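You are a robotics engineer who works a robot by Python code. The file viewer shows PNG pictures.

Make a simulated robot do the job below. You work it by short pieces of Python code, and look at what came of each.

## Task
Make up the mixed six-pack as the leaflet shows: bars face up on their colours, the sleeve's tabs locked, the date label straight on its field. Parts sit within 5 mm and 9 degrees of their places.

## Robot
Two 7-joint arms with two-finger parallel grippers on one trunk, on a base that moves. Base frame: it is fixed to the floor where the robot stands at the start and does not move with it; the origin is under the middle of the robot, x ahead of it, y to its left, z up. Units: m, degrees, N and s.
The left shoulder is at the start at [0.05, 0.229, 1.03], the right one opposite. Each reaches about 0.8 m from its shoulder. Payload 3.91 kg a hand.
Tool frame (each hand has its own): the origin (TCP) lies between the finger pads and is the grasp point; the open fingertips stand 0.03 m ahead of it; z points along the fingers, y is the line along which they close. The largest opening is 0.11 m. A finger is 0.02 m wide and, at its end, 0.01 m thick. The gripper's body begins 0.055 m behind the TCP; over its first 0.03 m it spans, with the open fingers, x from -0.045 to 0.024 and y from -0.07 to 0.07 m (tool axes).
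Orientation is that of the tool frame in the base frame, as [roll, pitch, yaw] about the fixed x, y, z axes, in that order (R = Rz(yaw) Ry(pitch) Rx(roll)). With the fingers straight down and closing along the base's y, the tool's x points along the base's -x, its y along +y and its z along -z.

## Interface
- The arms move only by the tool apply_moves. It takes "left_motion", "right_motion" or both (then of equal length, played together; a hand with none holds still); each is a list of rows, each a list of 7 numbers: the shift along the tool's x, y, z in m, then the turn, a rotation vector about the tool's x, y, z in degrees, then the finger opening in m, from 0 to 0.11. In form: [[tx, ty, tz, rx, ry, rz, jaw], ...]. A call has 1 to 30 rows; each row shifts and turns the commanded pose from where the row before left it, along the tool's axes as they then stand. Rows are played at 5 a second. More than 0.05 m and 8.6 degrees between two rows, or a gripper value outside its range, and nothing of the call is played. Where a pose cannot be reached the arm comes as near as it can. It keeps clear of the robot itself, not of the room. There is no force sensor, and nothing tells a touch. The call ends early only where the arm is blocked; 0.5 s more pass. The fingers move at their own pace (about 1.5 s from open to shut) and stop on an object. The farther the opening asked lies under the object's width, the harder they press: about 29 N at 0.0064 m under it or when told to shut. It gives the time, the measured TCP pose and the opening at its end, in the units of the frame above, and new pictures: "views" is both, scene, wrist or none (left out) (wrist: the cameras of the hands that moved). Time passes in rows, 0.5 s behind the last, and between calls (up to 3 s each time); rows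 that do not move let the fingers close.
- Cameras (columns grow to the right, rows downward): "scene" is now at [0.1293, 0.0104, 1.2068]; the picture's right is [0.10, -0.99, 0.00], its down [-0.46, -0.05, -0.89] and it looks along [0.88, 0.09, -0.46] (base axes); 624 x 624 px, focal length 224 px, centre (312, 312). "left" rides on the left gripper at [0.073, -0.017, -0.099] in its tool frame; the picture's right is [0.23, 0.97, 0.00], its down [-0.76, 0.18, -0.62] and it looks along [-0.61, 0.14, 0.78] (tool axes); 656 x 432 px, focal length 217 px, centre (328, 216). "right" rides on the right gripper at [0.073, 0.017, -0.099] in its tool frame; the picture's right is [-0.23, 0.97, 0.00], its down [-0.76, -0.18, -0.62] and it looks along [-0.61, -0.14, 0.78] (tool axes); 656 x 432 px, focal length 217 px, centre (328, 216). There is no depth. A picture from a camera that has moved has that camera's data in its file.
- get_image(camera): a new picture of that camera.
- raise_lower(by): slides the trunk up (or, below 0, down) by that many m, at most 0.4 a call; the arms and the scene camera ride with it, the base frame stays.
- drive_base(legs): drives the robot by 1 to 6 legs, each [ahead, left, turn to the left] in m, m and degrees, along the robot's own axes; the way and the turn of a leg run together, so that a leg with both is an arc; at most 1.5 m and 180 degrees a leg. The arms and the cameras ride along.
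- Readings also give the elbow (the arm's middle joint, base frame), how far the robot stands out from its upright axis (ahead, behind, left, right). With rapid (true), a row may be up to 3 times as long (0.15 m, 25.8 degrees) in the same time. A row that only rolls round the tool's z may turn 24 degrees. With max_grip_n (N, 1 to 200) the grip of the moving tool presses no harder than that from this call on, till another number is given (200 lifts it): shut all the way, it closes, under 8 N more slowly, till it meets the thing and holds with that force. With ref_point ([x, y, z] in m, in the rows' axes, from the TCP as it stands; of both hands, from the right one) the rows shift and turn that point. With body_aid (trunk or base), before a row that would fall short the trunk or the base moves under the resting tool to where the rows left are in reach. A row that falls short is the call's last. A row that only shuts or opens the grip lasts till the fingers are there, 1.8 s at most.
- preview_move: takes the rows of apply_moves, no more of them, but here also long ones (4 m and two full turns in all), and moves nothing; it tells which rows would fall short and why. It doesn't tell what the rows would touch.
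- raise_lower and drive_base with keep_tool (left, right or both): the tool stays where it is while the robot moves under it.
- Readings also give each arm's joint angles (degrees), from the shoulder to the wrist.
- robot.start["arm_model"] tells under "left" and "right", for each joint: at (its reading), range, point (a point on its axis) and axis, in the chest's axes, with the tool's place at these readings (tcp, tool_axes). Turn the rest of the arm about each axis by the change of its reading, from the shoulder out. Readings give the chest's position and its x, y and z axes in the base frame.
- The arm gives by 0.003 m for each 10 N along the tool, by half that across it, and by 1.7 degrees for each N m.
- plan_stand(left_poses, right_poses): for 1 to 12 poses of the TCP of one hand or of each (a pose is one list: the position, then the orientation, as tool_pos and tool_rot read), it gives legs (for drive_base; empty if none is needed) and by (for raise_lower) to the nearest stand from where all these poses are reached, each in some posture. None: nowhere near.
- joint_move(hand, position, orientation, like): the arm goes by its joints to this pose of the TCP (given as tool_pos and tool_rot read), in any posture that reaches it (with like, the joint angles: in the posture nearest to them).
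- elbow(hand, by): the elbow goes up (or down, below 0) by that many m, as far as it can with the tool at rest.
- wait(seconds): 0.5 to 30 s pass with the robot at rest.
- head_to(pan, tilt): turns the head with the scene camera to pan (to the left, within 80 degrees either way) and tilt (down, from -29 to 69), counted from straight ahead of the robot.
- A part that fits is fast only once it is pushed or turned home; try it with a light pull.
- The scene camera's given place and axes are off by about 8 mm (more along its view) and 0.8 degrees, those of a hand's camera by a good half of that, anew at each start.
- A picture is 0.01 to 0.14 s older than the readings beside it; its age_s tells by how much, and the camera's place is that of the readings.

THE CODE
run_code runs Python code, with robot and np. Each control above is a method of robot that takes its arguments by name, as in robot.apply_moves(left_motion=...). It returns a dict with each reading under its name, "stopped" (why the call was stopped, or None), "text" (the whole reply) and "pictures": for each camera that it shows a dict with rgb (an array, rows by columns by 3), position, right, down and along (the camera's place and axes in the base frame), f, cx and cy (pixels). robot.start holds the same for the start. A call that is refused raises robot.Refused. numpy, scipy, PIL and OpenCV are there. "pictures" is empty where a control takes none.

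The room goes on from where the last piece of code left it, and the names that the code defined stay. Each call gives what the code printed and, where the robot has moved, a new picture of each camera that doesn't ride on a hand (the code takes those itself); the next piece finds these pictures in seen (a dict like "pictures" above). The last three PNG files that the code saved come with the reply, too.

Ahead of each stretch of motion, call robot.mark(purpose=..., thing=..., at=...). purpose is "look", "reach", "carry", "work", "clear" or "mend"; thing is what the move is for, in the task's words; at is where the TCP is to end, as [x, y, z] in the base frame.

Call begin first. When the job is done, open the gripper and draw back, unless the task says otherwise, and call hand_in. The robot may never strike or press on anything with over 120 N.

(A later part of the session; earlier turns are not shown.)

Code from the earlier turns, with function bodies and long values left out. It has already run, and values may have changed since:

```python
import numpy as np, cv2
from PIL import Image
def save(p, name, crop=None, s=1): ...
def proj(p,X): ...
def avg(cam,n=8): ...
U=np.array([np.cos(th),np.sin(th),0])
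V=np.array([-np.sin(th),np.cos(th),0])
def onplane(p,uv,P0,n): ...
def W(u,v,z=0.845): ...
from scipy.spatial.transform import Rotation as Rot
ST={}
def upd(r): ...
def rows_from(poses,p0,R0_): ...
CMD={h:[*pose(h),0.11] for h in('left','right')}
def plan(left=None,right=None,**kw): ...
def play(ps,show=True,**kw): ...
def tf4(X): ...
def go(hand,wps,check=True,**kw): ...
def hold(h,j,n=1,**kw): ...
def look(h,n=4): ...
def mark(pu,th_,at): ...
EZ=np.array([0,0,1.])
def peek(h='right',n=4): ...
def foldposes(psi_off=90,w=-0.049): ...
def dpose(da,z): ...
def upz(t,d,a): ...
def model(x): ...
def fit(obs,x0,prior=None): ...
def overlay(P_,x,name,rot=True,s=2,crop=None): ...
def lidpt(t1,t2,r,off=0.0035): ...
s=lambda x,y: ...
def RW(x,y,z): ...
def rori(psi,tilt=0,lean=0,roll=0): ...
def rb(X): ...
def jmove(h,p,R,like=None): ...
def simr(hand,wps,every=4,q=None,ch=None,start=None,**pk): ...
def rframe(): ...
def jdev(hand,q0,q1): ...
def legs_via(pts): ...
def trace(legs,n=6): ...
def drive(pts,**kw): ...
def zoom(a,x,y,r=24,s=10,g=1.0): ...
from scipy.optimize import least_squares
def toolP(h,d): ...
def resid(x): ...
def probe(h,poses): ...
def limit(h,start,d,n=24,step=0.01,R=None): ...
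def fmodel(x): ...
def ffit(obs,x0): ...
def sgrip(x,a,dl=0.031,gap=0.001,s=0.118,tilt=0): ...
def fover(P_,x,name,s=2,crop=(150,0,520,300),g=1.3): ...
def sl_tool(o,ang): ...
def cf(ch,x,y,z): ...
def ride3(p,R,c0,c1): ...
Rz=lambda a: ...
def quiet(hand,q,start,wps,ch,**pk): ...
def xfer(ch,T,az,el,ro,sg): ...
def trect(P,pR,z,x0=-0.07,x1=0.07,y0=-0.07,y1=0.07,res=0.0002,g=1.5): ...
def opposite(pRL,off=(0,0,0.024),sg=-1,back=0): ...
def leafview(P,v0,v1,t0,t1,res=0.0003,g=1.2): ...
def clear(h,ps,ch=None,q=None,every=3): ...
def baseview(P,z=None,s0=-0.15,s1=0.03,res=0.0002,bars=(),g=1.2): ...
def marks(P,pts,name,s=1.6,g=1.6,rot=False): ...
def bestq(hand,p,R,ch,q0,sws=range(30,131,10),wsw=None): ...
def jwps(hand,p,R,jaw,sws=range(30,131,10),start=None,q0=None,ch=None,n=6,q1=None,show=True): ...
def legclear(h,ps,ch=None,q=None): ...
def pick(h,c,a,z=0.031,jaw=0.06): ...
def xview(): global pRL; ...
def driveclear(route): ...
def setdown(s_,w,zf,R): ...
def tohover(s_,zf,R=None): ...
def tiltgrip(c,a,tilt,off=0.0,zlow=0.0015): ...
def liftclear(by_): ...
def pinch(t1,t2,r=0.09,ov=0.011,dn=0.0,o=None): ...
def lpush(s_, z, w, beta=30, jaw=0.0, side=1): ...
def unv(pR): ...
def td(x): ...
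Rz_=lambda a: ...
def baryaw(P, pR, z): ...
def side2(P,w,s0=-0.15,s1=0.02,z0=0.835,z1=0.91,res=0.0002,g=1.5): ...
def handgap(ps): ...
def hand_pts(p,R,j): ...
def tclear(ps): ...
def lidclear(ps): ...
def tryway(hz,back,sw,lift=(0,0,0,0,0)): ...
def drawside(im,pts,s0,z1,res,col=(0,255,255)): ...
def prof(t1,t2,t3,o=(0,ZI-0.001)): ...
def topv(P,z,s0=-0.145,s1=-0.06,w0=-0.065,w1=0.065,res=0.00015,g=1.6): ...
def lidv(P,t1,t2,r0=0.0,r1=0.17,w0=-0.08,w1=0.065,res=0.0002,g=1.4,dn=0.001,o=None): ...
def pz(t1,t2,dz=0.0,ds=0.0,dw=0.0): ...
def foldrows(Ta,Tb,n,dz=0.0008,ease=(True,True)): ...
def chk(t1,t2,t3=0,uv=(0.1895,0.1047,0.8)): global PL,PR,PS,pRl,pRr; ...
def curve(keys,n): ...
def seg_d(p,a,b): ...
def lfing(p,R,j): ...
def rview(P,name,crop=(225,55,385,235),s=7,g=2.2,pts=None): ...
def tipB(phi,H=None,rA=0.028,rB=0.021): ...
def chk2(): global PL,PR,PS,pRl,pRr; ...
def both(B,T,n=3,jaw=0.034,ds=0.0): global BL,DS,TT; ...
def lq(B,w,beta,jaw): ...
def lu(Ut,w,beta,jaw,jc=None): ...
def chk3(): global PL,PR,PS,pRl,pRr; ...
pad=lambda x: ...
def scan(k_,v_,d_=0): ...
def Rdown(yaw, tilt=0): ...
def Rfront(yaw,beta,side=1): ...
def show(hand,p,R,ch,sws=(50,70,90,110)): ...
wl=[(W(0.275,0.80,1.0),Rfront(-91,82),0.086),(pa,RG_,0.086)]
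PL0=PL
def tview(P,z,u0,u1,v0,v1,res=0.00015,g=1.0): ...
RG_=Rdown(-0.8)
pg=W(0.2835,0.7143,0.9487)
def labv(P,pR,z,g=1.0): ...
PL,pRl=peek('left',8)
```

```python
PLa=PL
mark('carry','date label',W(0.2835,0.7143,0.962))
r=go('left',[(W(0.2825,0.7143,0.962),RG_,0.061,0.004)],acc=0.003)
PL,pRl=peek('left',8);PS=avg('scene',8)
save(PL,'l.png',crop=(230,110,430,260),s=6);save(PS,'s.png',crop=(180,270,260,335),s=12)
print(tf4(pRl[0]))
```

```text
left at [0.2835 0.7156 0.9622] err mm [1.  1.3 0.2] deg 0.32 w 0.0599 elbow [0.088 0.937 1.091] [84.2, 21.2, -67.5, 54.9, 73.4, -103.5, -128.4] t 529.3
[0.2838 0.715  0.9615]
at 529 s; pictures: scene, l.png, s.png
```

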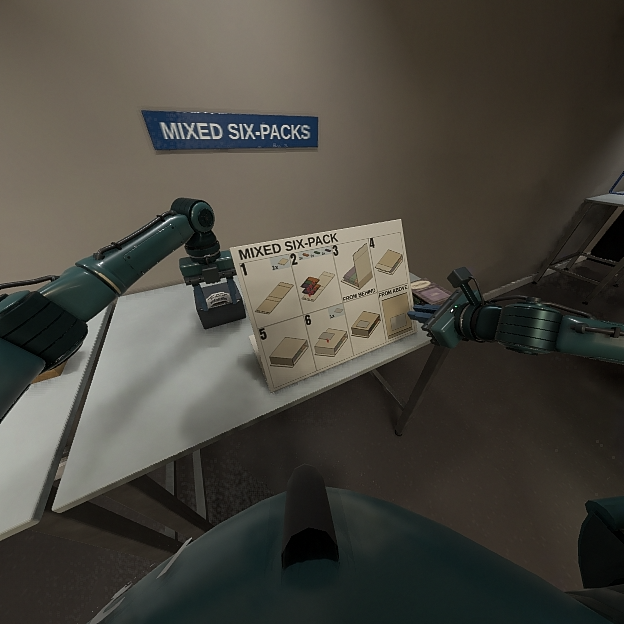

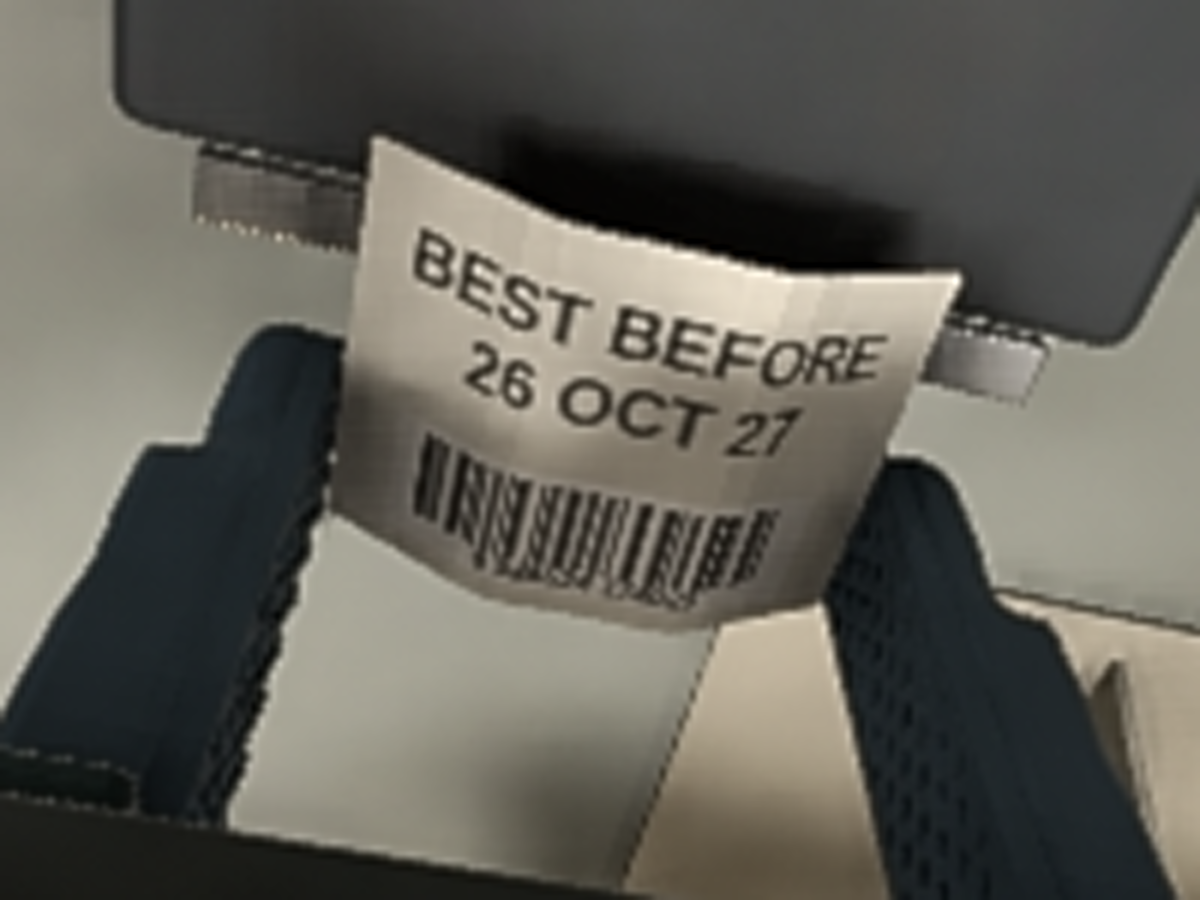

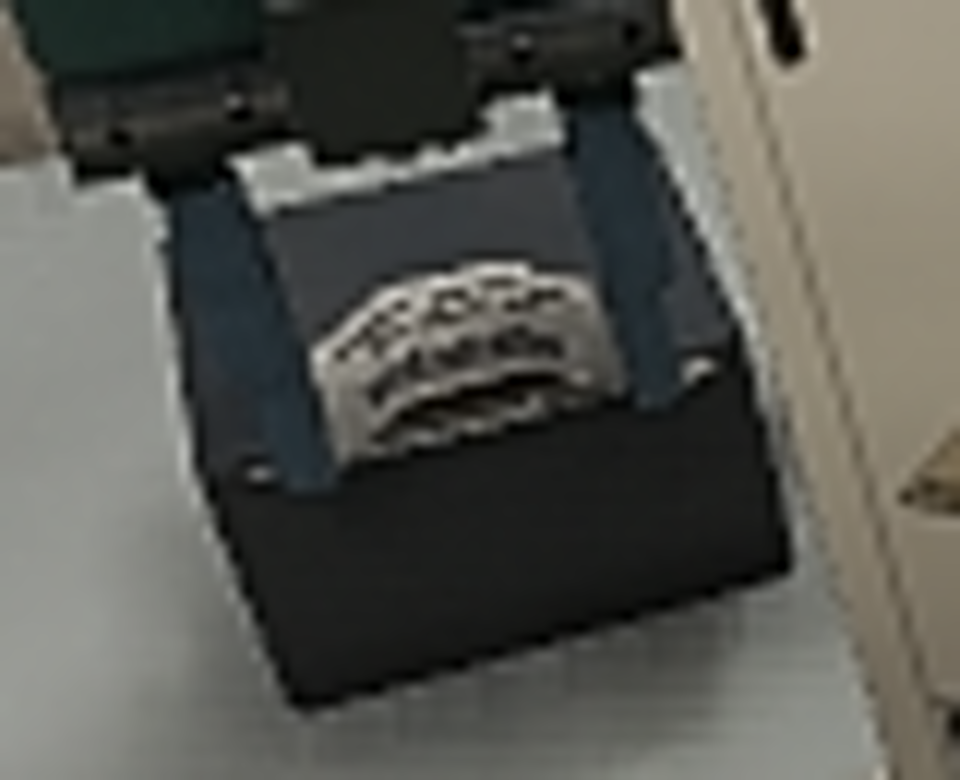

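```python
PLa=PL
r=upd(robot.wait(seconds=3))
PL,pRl=peek('left',8)
print(ST['left_width'])
a=np.asarray(PL['rgb'],float)[110:260,230:430];b=np.asarray(PLa['rgb'],float)[110:260,230:430]
Image.fromarray(cv2.resize(np.clip(128+4*(a-b),0,255).astype(np.uint8),None,fx=5,fy=5,interpolation=cv2.INTER_CUBIC)).save('l.png')
def corners_tool(P,pR,uvs):
    p,R=pR;out=[]
    for uv,y in uvs:
        X=onplane(P,uv,p+R[:,1]*y,R[:,1]);out.append((R.T@(X-p)).round(4))
    return out
# pose of the label from its four corners: a rectangle 0.044 long, free span
def labfit(P,pR,uvs):
    p,R=pR
    def mdl(x):
        Rr=Rot.from_rotvec(np.radians(x[3:6])).as_matrix();L=np.array([[0.022,-x[6]/2,0],[0.022,x[6]/2,0],[-0.022,x[6]/2,0],[-0.022,-x[6]/2,0]])
        return (L@Rr.T+x[:3])
    def rs(x): return np.r_[np.concatenate([proj(P,p+R@k)-uv for k,uv in zip(mdl(x),uvs)]),(x[6]-0.0600)*3000]
    s_=least_squares(rs,[0.012,0,0.026,0,0,0,0.06],x_scale=[.001]*3+[1]*3+[.001]);print(s_.x.round(4),s_.fun.round(2));return s_.x
crop=np.array([230,110]);uvs=[crop+np.array(k)/6 for k in[(372,135),(963,271),(820,604),(330,511)]]
xl=labfit(PL,pRl,uvs)
```

```text
0.0599
[ 1.1600e-02  3.0000e-04  2.5800e-02 -5.7690e-01  1.4188e+00 -5.9100e-01
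  6.0000e-02] [ 0.07  0.14 -0.   -0.09  0.07  0.06 -0.15 -0.13 -0.02]
at 532 s; pictures: scene, l.png
```

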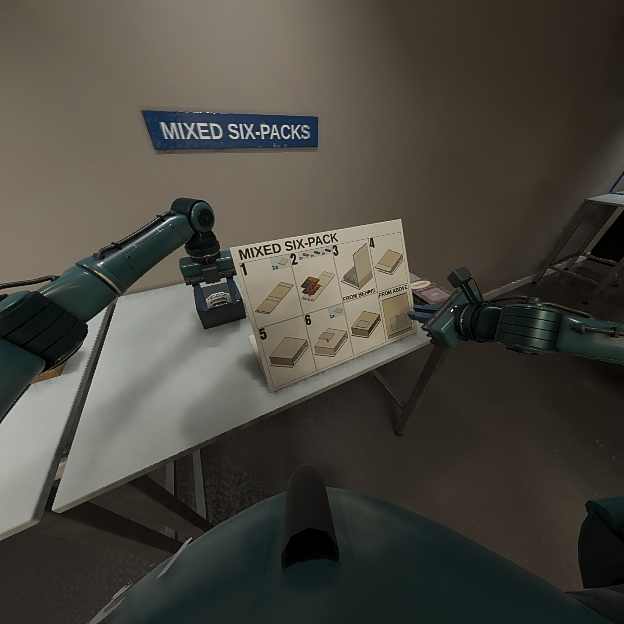

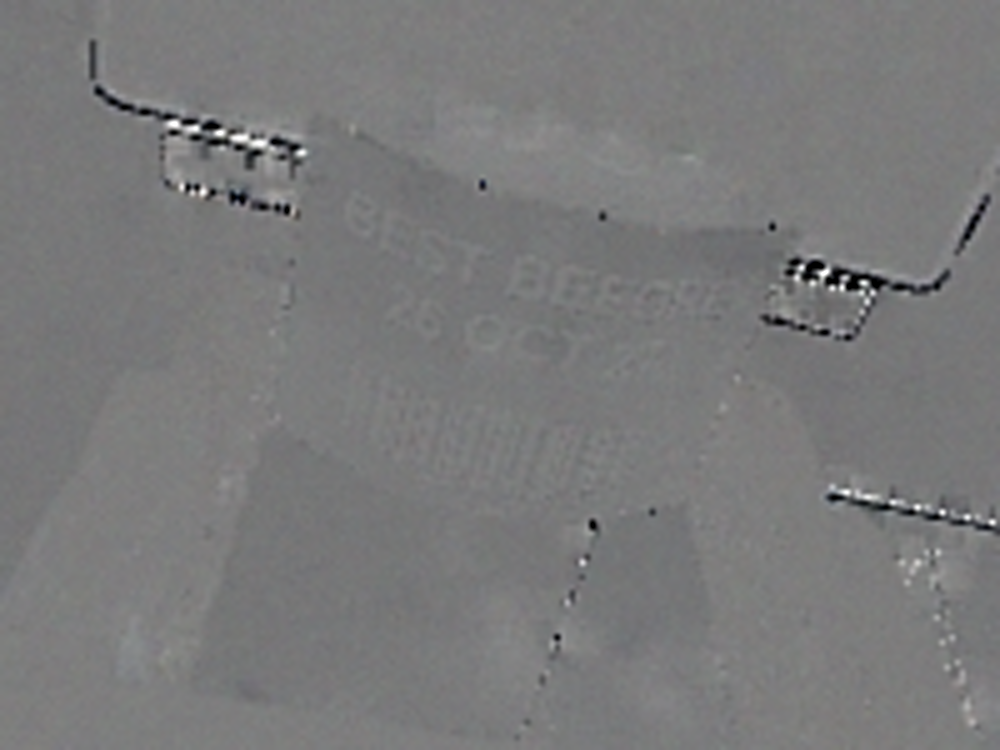

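```python
pT=RW(0.41,0.28,1.0);RT=Rdown(-13)
wl=[(W(0.280,0.725,0.985),RG_,0.061),(W(0.265,0.815,0.997),Rdown(-4),0.061),(pT,RT,0.061)]
ps=plan(left=wl,vmax=0.028,acc=0.008,blend=0.05)
clear('left',ps['left']);print(tf4(pT));q,_=simr('left',wl,every=0);print(q.round(0))
print(robot.preview_move(left_motion=rows_from(ps['left'],*CMD['left'][:2]))['text'],len(ps['left']))
```

```text
leaflet 0.050 table 0.090 max u 0.377
[0.1356 0.8687 1.    ]
maxerr 0.0000 limmargin 3 rows 9
[  76.   59.  -58.  112.   91. -112. -120.]
every row is in reach 13
at 532 s; pictures: scene
```

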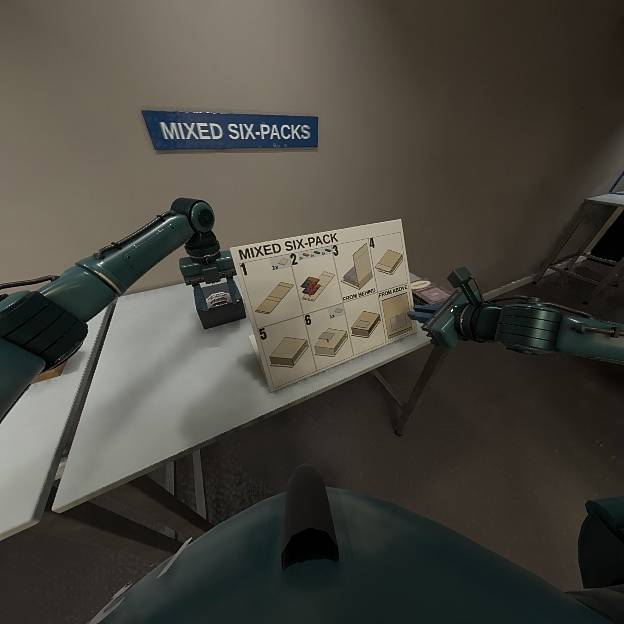

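```python
RT=Rdown(-17.5)
wl=[(W(0.280,0.725,0.985),RG_,0.061),(W(0.265,0.815,0.995),Rdown(-5),0.061),(RW(0.41,0.28,0.99),RT,0.061)]
mark('carry','date label',W(0.095,0.108,0.918))
r=go('left',wl,vmax=0.028,acc=0.008,blend=0.05)
PL,pRl=peek('left',6);save(PL,'l.png',crop=(230,110,430,260),s=5)
route=[(-0.55,0.60,-18),(-0.42,-0.06,-5)]
trace(legs_via(route),4);driveclear(route)
```

```text
left at [0.1365 0.8678 0.9917] err mm [ 0.9 -0.8  1.7] deg 0.45 w 0.0599 elbow [0.034 1.136 1.097] [82.1, 60.6, -67.5, 112.3, 92.3, -106.2, -124.1] t 535.2
[-0.4    0.721] -21 | [-0.451  0.681] -20 | [-0.501  0.641] -19 | [-0.55  0.6 ] -18 | 
[-0.532  0.433] -15 | [-0.504  0.266] -12 | [-0.467  0.102] -8 | [-0.42 -0.06] -5 | 
{'ltop': 0.109, 'lleaf': 0.039, 'lpack': 0.062, 'rtop': 0.07, 'rleaf': 0.073, 'rpack': 0.109, 'rconv': 0.095}
at 535 s; pictures: scene, l.png
```

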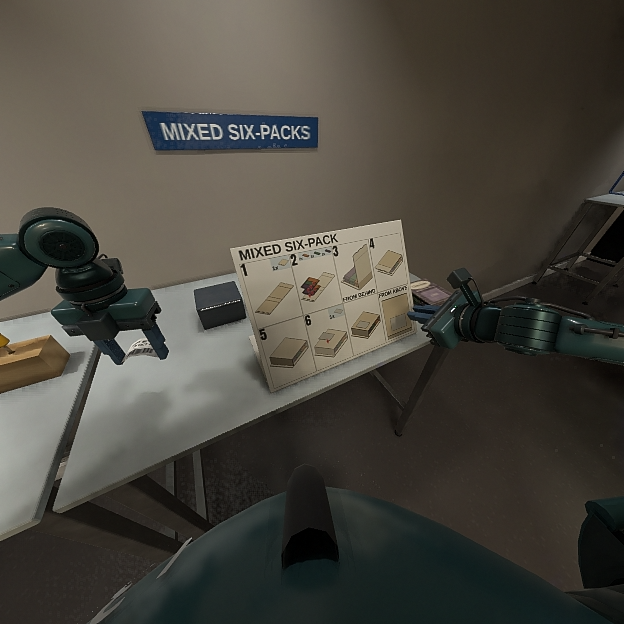

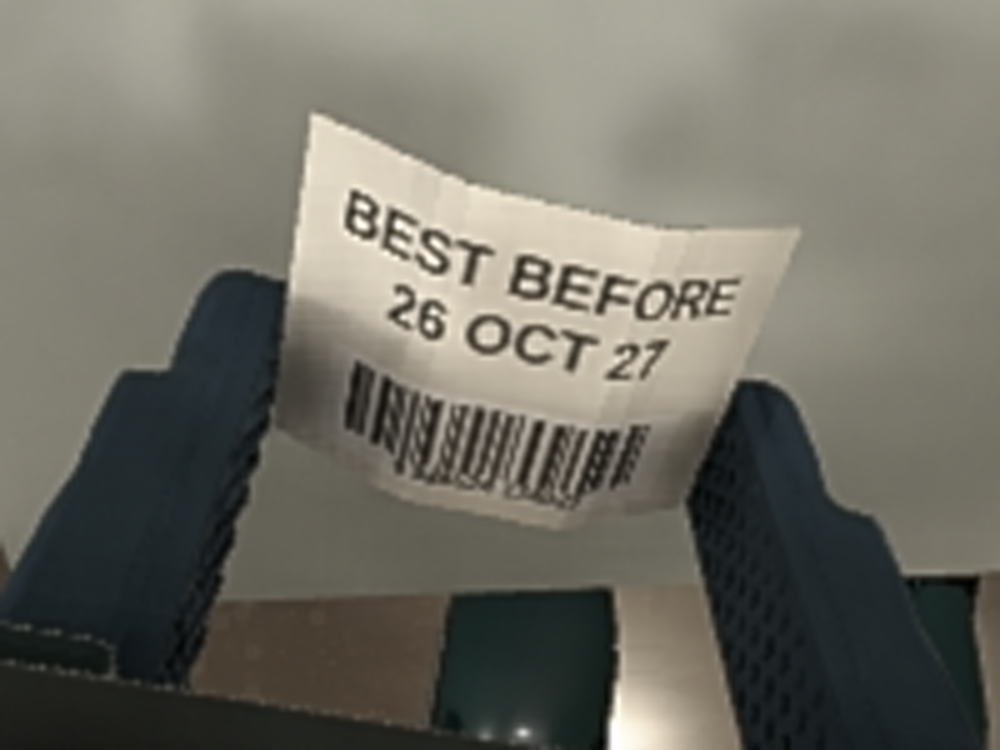

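```python
route=[(-0.57,0.65,-16),(-0.44,-0.06,-5)]
trace(legs_via(route),4);driveclear(route)
```

```text
[-0.405  0.734] -20 | [-0.461  0.707] -19 | [-0.516  0.68 ] -17 | [-0.57  0.65] -16 | 
[-0.551  0.471] -13 | [-0.522  0.292] -11 | [-0.485  0.115] -8 | [-0.44 -0.06] -5 | 
{'ltop': 0.109, 'lleaf': 0.056, 'lpack': 0.062, 'rtop': 0.07, 'rleaf': 0.073, 'rpack': 0.114, 'rconv': 0.079}
at 535 s; pictures: none, as the robot has not moved
```

```python
r=drive(route)
PS=avg('scene',8);PL=look('left',8);pRl=(CMD['left'][0].copy(),CMD['left'][1].copy())
save(PL,'l.png',s=2)
print(tf4(CMD['left'][0]),CMD['left'][2],ST['left_width'])
uv=proj(PS,W(0.12,0.108,0.88));x,y=uv.astype(int);save(PS,'s.png',crop=(x-60,y-45,x+60,y+45),s=9);print(x,y)
```

```text
None (array([-0.453, -0.056]), -5.8) t 543.2 [0.516, 0.295, 0.558, 0.599]
[-0.0132  0.1792  0.9903] 0.061 0.0599
206 335
at 543 s; pictures: scene, l.png, s.png
```

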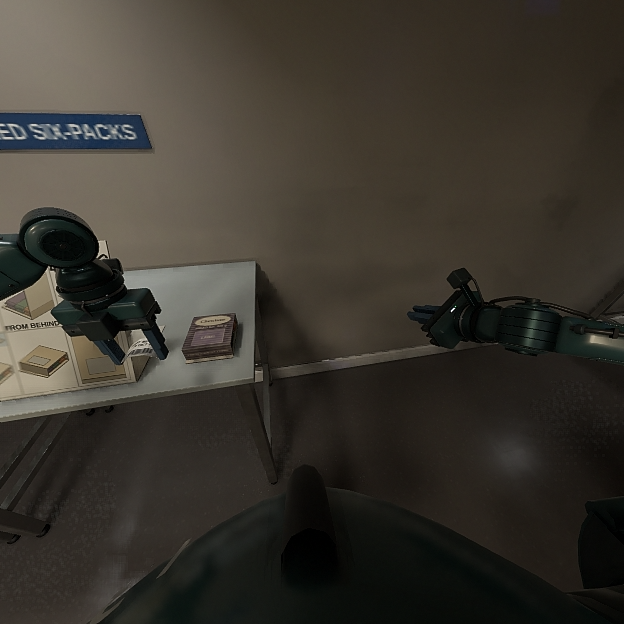

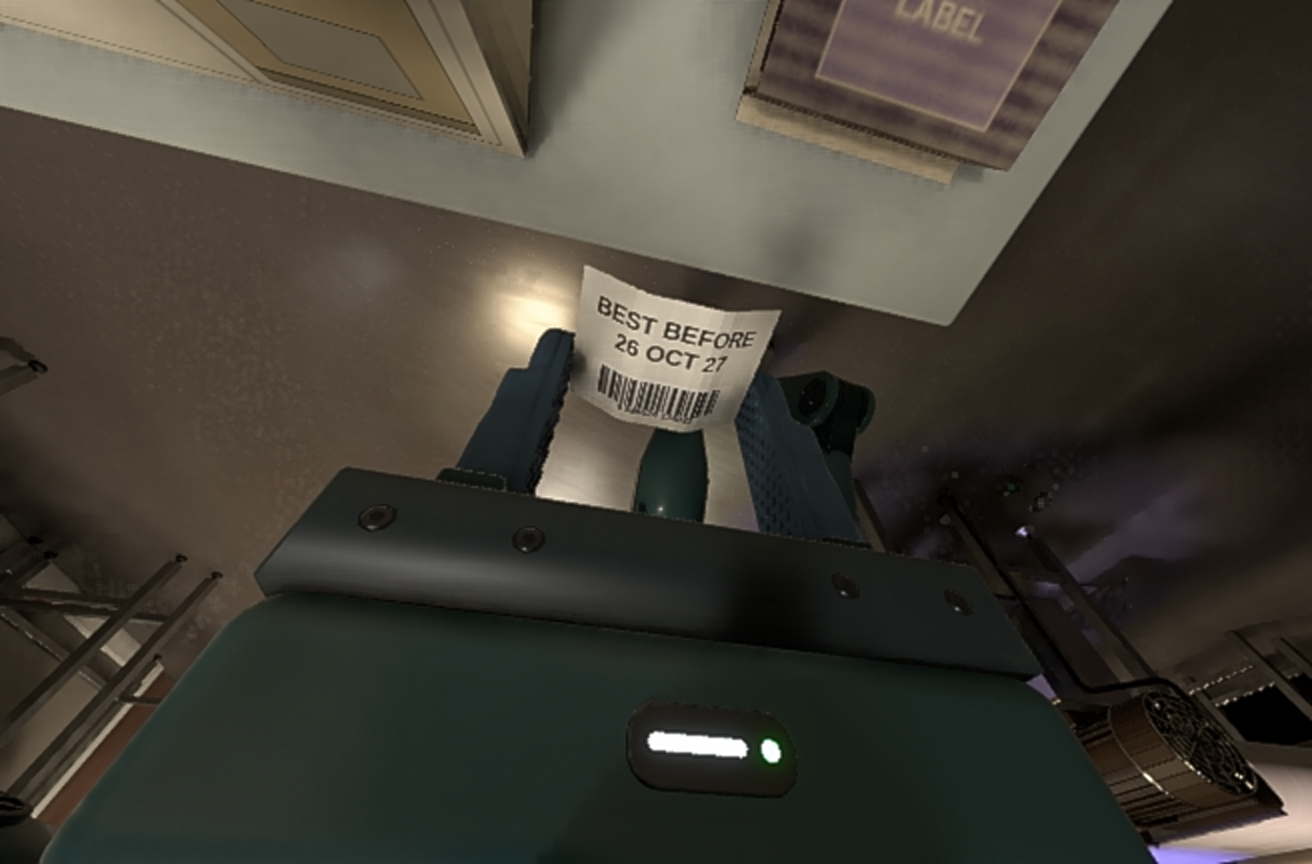

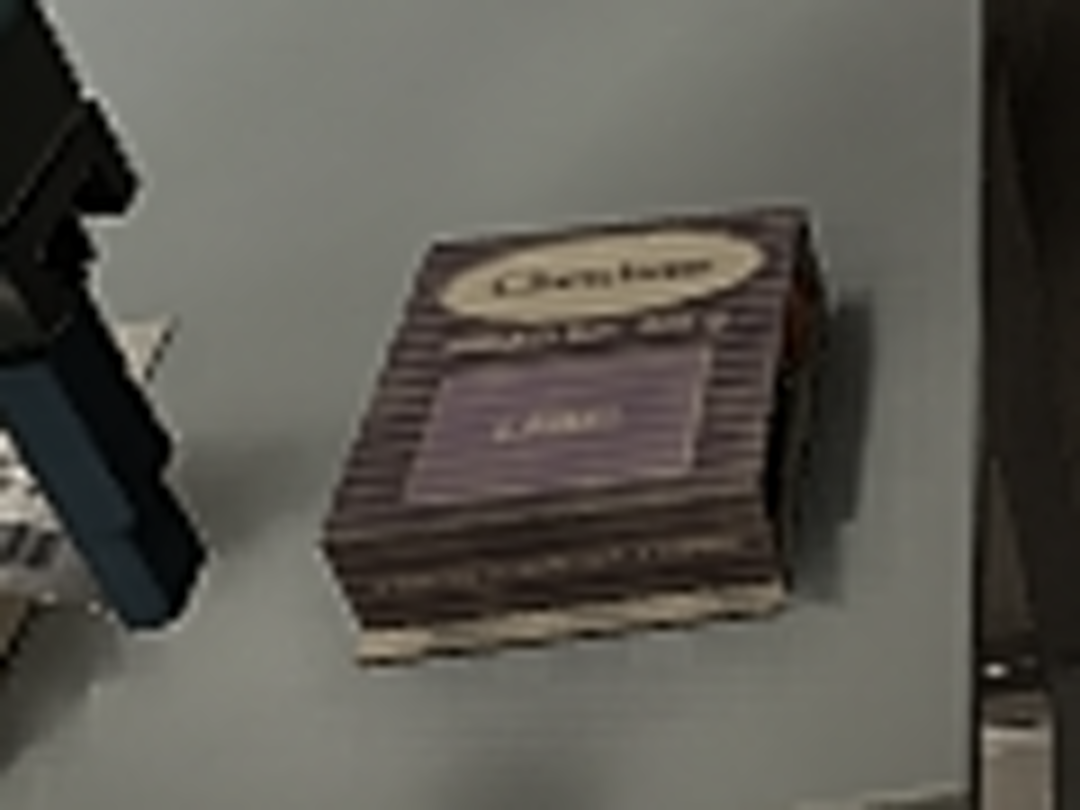

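```python
Image.fromarray(tview(PL,0.8875,0.05,0.135,0.04,0.175,res=0.00012,g=1.5)).save('a.png')
for uv in[(408,38.5),(492.5,65.5),(377,46),(503.5,85)]: print(tf4(onplane(PL,uv,[0,0,0.8875],EZ)))
for uv in[(367.5,60),(474.5,92.5),(474,162.5)]: print(tf4(onplane(PL,uv,[0,0,0.851],EZ)))
save(PL,'l.png',crop=(230,110,430,260),s=6)
```

```text
[0.0792 0.1408 0.8875]
[0.0775 0.0703 0.8875]
[0.0705 0.1614 0.8875]
[0.0679 0.053  0.8875]
[0.0606 0.1603 0.851 ]
[0.0574 0.0507 0.851 ]
[-0.0073  0.0072  0.851 ]
at 543 s; pictures: a.png, l.png
```

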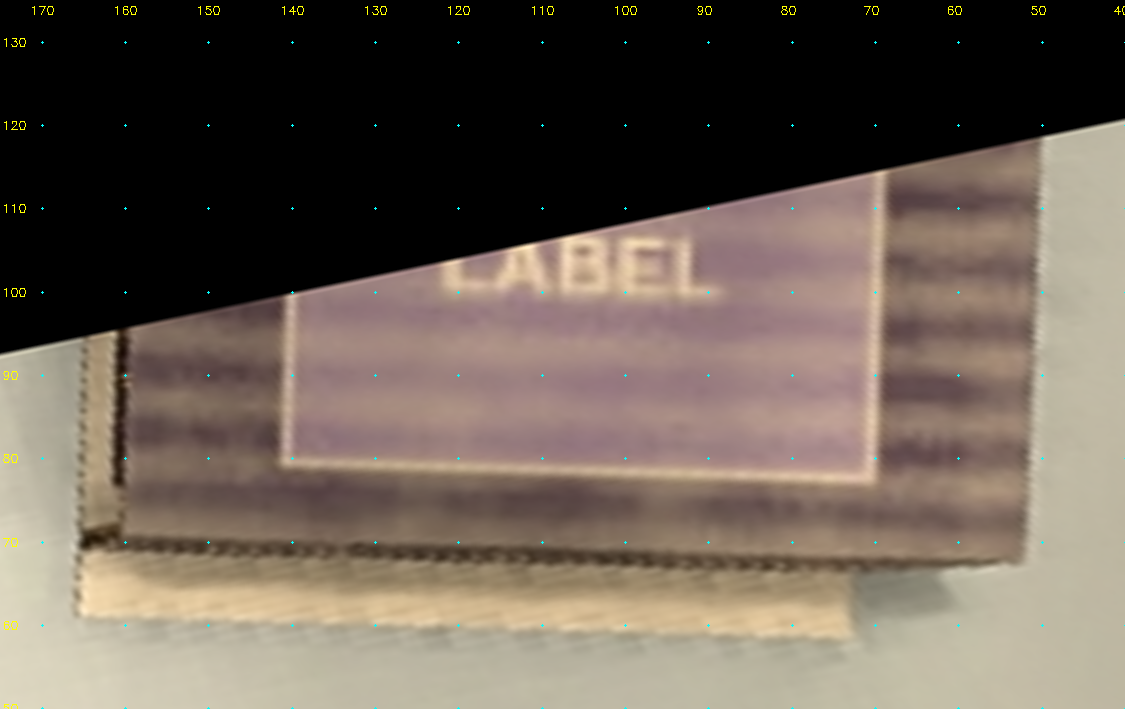

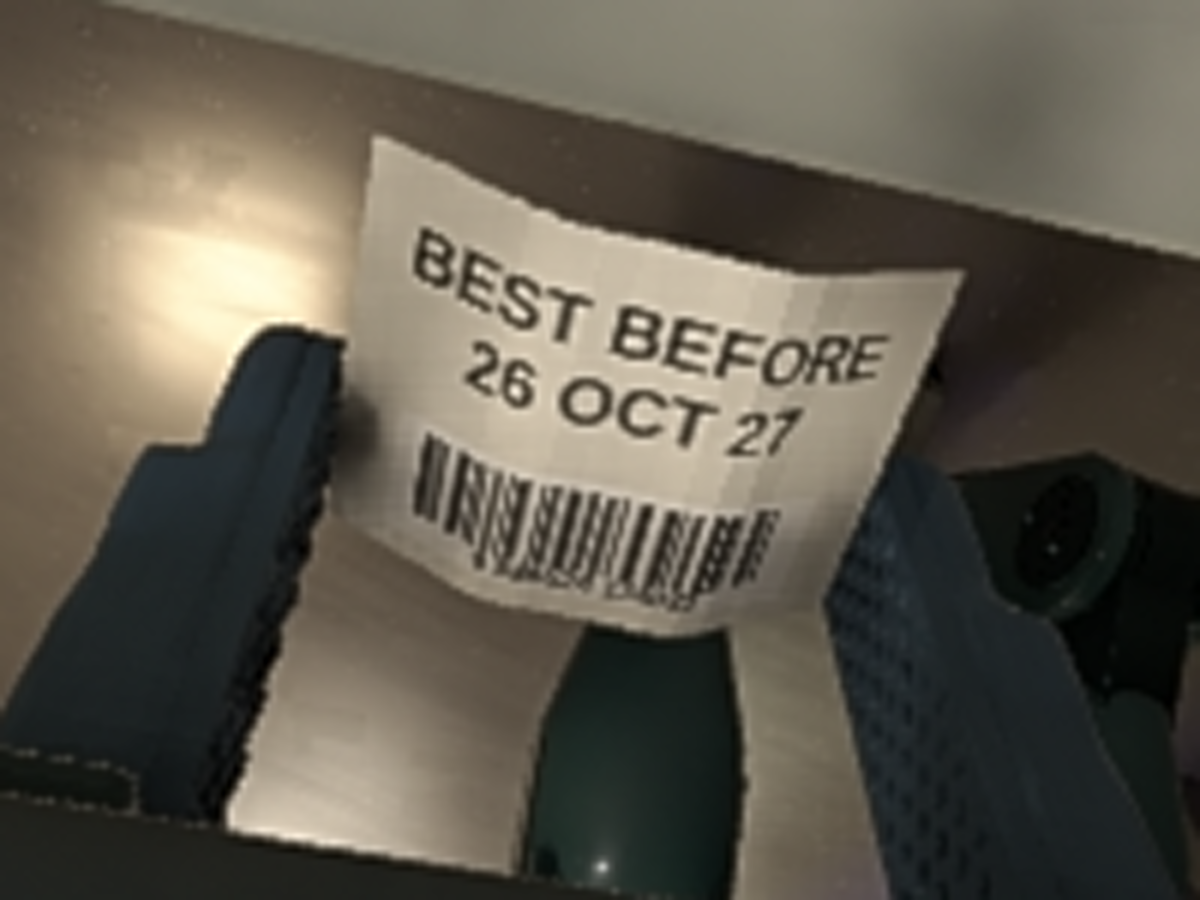

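```python
RP=Rdown(-2.1)
wl=[(W(0.065,0.112,0.975),RP,0.061),(W(0.0912,0.1053,0.937),RP,0.061,0.012)]
ps=plan(left=wl,vmax=0.028,acc=0.008,blend=0.03);clear('left',ps['left'])
mark('carry','date label',W(0.0912,0.1053,0.918))
r=play(ps)
PL0=PL;PL,pRl=peek('left',8)
print(tf4(pRl[0]),tf4(CMD['left'][0]))
save(PL,'l.png',crop=(220,20,470,260),s=5)
Image.fromarray(tview(PL,0.8875,0.06,0.20,0.04,0.175,res=0.00014,g=1.3)).save('a.png')
```

```text
leaflet 0.067 table 0.059 max u 0.187
left at [0.091  0.1065 0.9377] err mm [-0.2  1.2  0.7] deg 0.24 w 0.0599 elbow [-0.11   0.321  1.076] [80.1, 38.8, -72.5, 85.4, 81.1, -100.6, -131.8] t 545.8
[0.0915 0.1079 0.9374] [0.0912 0.1053 0.937 ]
at 546 s; pictures: scene, l.png, a.png
```

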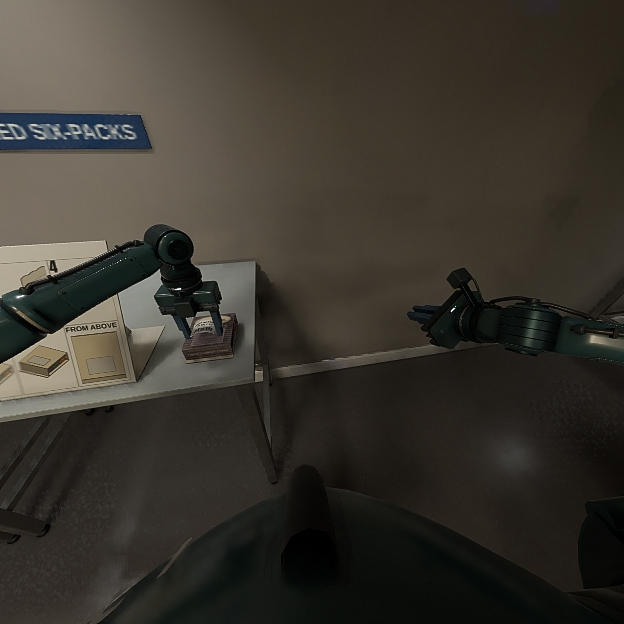

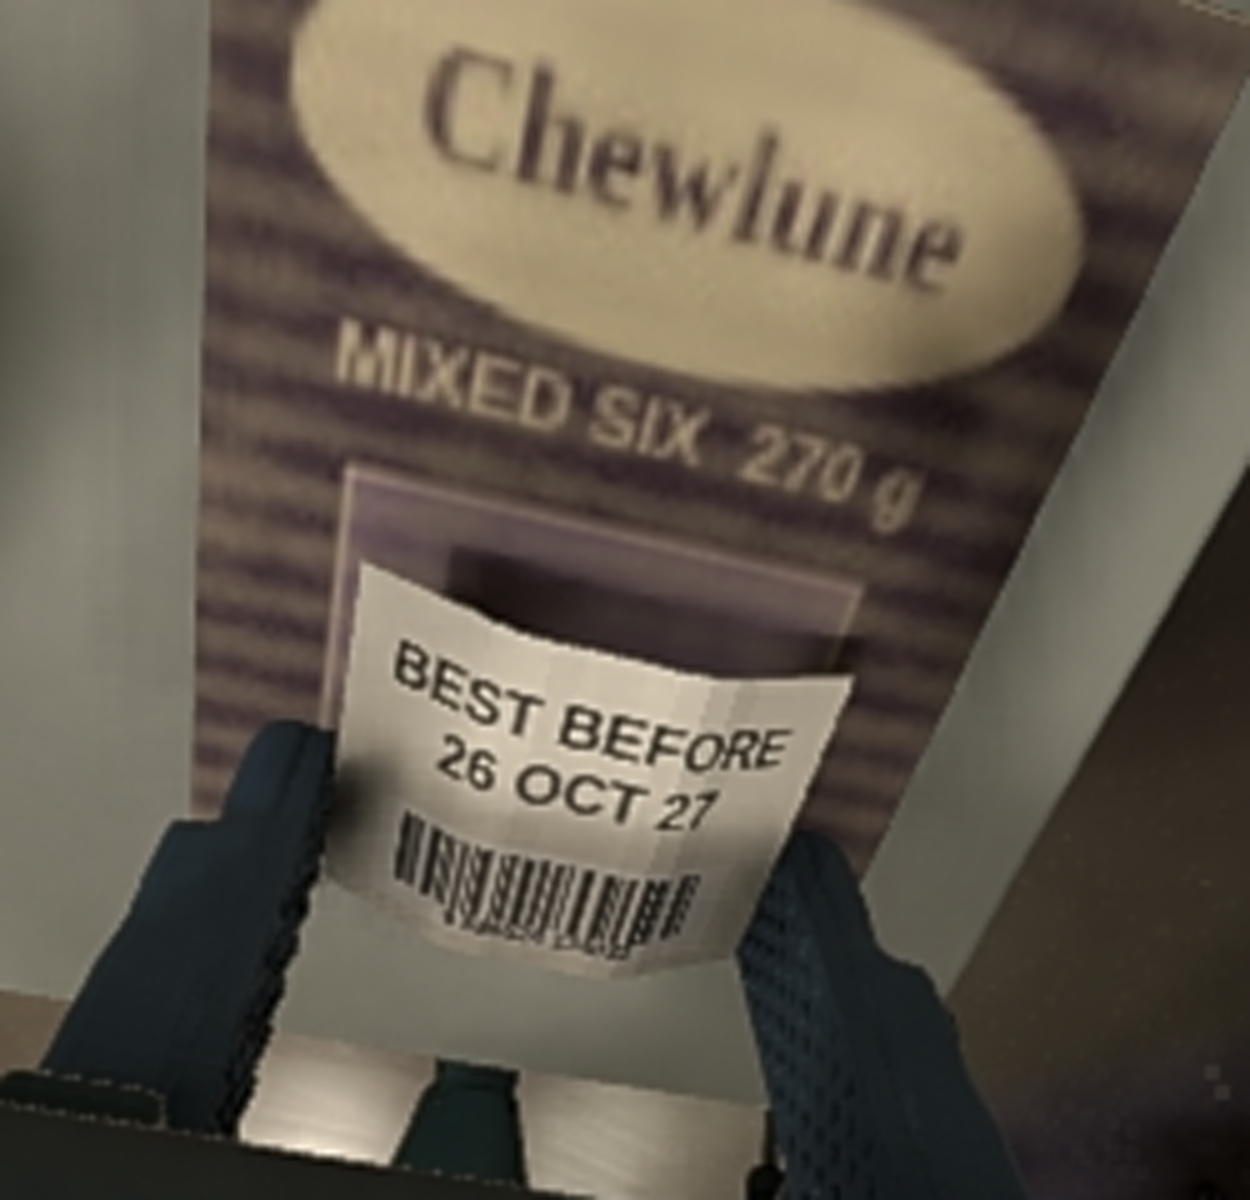

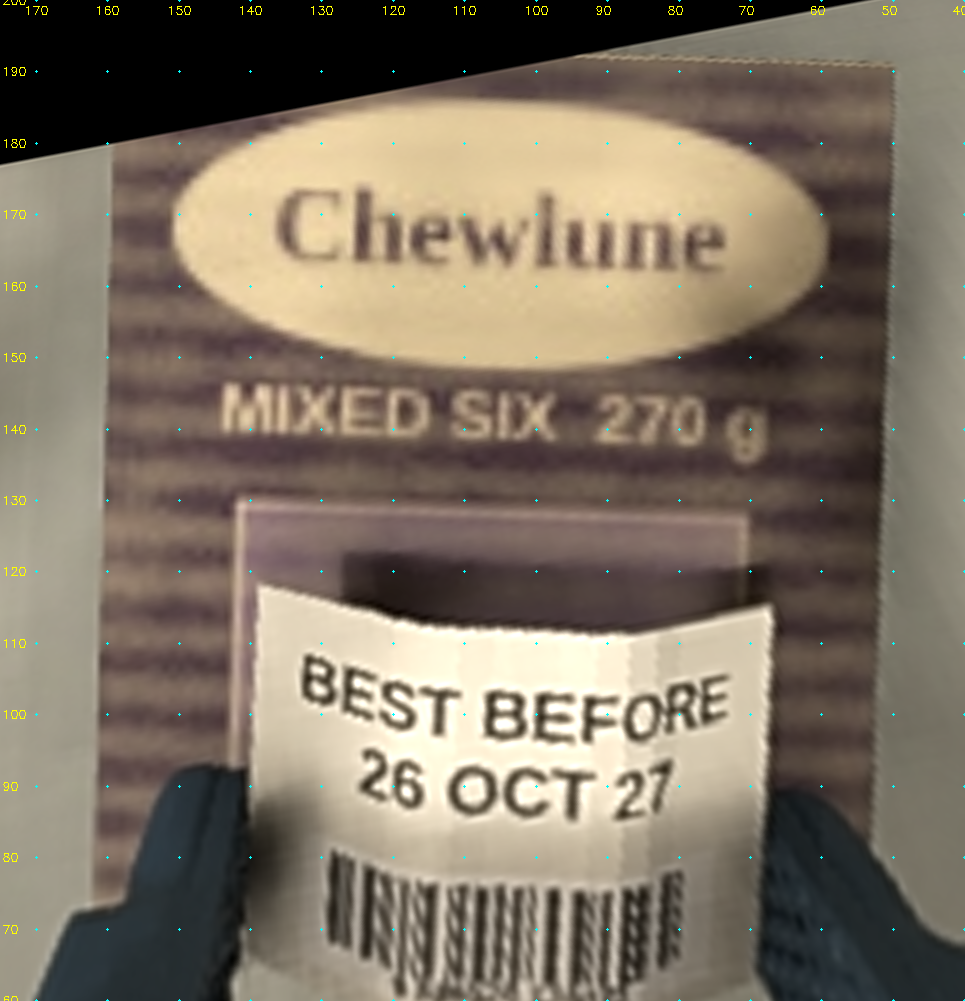

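```python
import inspect
print(CMD)
PL,(p,R)=peek('left',4)
print(tf4(p), R)
save(PL,'a.png',None,2)
```

```text
{'left': [array([ 0.61973927, -0.00727522,  0.937     ]), array([[ 0.98570347,  0.16848938,  0.        ],
       [ 0.16848938, -0.98570347,  0.        ],
       [ 0.        ,  0.        , -1.        ]]), np.float64(0.061)], 'right': [array([ 0.6275, -0.5041,  0.9683]), array([[ 0.22880151,  0.54427211,  0.80710454],
       [ 0.62186429, -0.71959752,  0.30897283],
       [ 0.74895572,  0.43121604, -0.50310839]]), np.float64(0.009)]}
[0.0915 0.1079 0.9374] [[ 9.86506945e-01  1.63717413e-01  8.10464889e-04]
 [ 1.63716317e-01 -9.86506640e-01  1.27177593e-03]
 [ 1.00774086e-03 -1.12192946e-03 -9.99998863e-01]]
at 546 s; pictures: a.png
```

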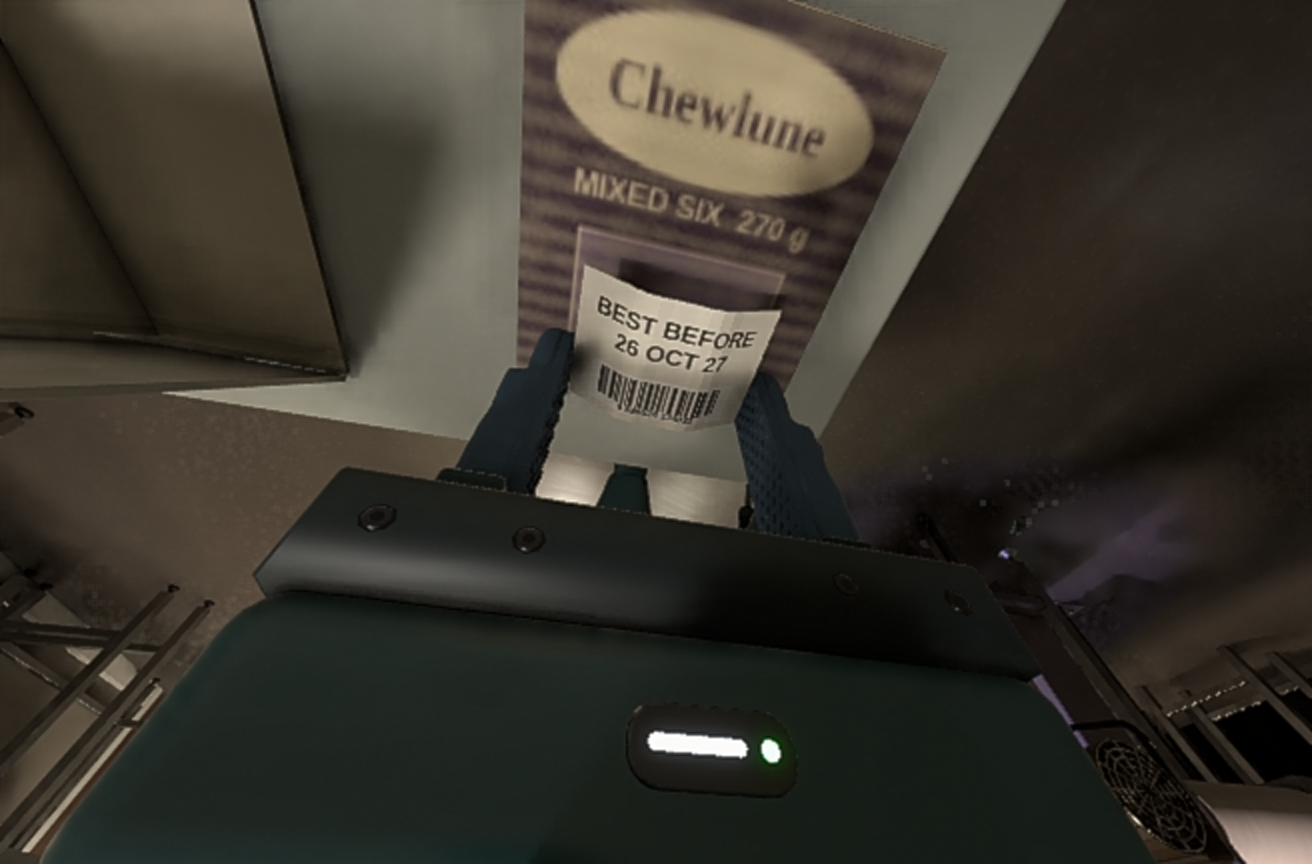

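```python
im=tview(PL,0.887,0.05,0.21,0.035,0.18,0.00016,1.6)
save(im,'b.png')
S=avg('scene',4)
print(S['position'])
save(S,'c.png',(200,200,424,424),4)
print(ST['text'][:1500] if 'text' in ST else ST)
```

```text
[ 0.2436 -0.2699  1.2729]
{'stopped': None, 'clock': 545.8, 'left_tool_pos': [0.6193, -0.0061, 0.9377], 'left_tool_rot': [-179.8, -0.1, 9.6], 'left_width': 0.0599, 'left_joint angles': [80.1, 38.8, -72.5, 85.4, 81.1, -100.6, -131.8], 'left_elbow': [0.3785, 0.1622, 1.0764], 'right_tool_pos': [0.627, -0.5036, 0.9687], 'right_tool_rot': [139.4, -48.5, 69.9], 'right_width': 0.0097, 'right_joint angles': [112.7, 80.7, -125.1, 130.5, 29.7, -36.6, -142.4], 'right_elbow': [0.2892, -0.7906, 1.1275], 'trunk travel left (down, up)': [-0.334, 0.169], 'robot x, y, heading': [0.1196, -0.2765, 6.0], 'stands out': [0.625, 0.295, 0.479, 0.598], 'chest position': [0.1205, -0.275, 1.1134], 'chest axes': [[0.9947, 0.1032, 0.0], [-0.1032, 0.9947, 0.0], [0.0, 0.0, 1.0]], 'head pan, tilt': [-5.0, 38.0], "right joints allow a turn about the tool's z of": [320.0, -30.0], "left joints allow a turn about the tool's z of": [40.0, -300.0], 'cut short': 'leg 2', 'left hand out of reach, approached as far as the arm can': 'row 1', 'moved under the tool (ahead, left, up)': [0.0, 0.0, 0.0]}
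at 546 s; pictures: b.png, c.png
```

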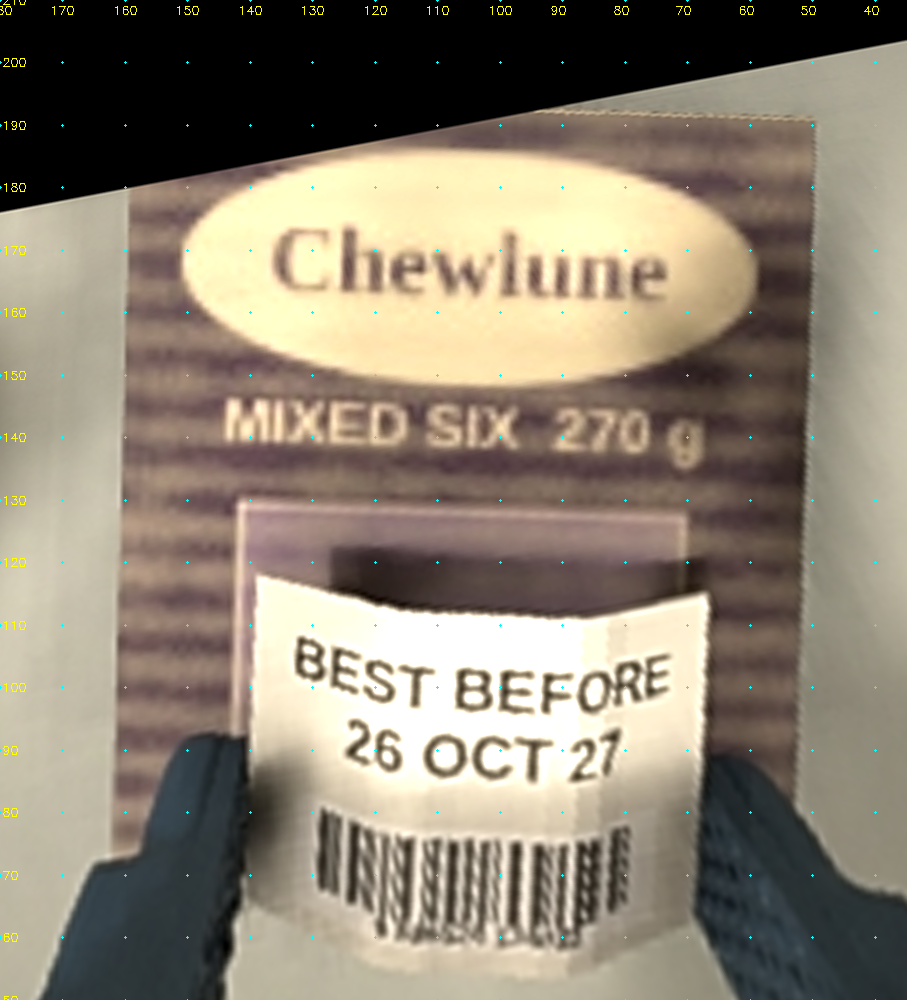

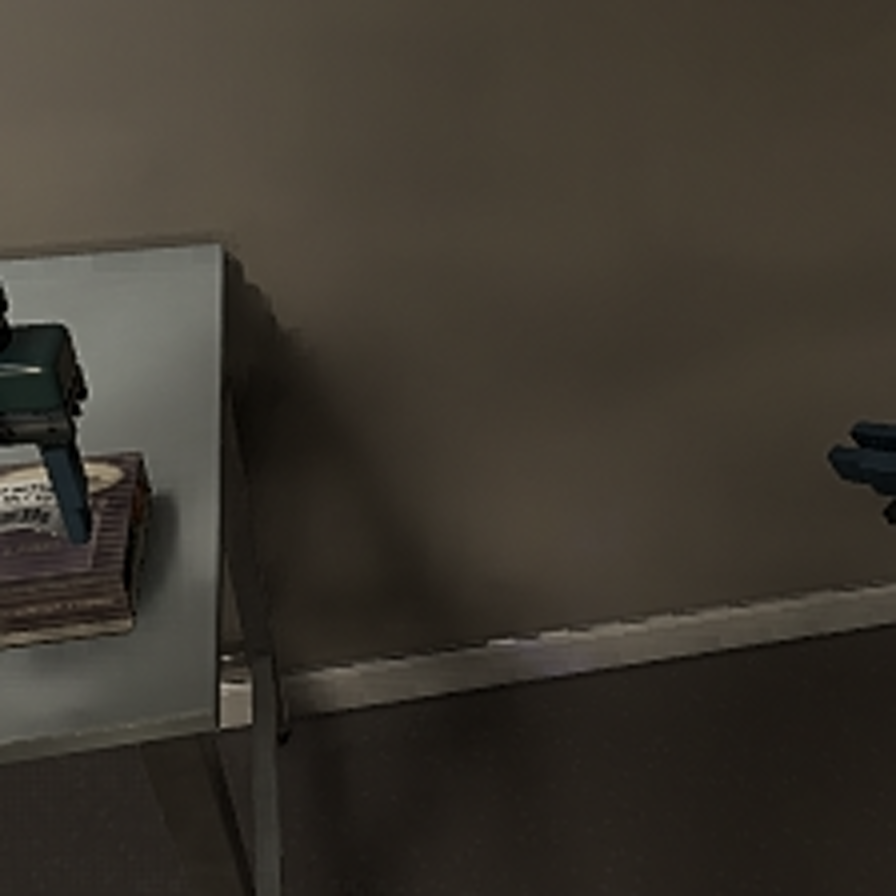

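```python
tgt=W(0.092,0.1045,0.9172)
mark('carry','date label',tgt)
r=go('left',[(W(0.092,0.1045,0.927),RP,0.061),(tgt,RP,0.061)],vmax=0.03)
PL,(p,R)=peek('left',4)
print(tf4(p))
save(PL,'a.png',(200,0,480,260),4)
save(tview(PL,0.889,0.05,0.18,0.035,0.18,0.00016,1.4),'b.png')
S=avg('scene',6);save(S,'c.png',(140,270,260,380),8)
```

```text
left at [0.0925 0.1062 0.9181] err mm [0.5 1.7 0.9] deg 0.3 w 0.06 elbow [-0.112  0.322  1.067] [78.1, 38.8, -73.1, 85.3, 79.8, -98.5, -132.1] t 546.4
[0.092  0.1062 0.917 ]
at 546 s; pictures: scene, a.png, b.png, c.png
```

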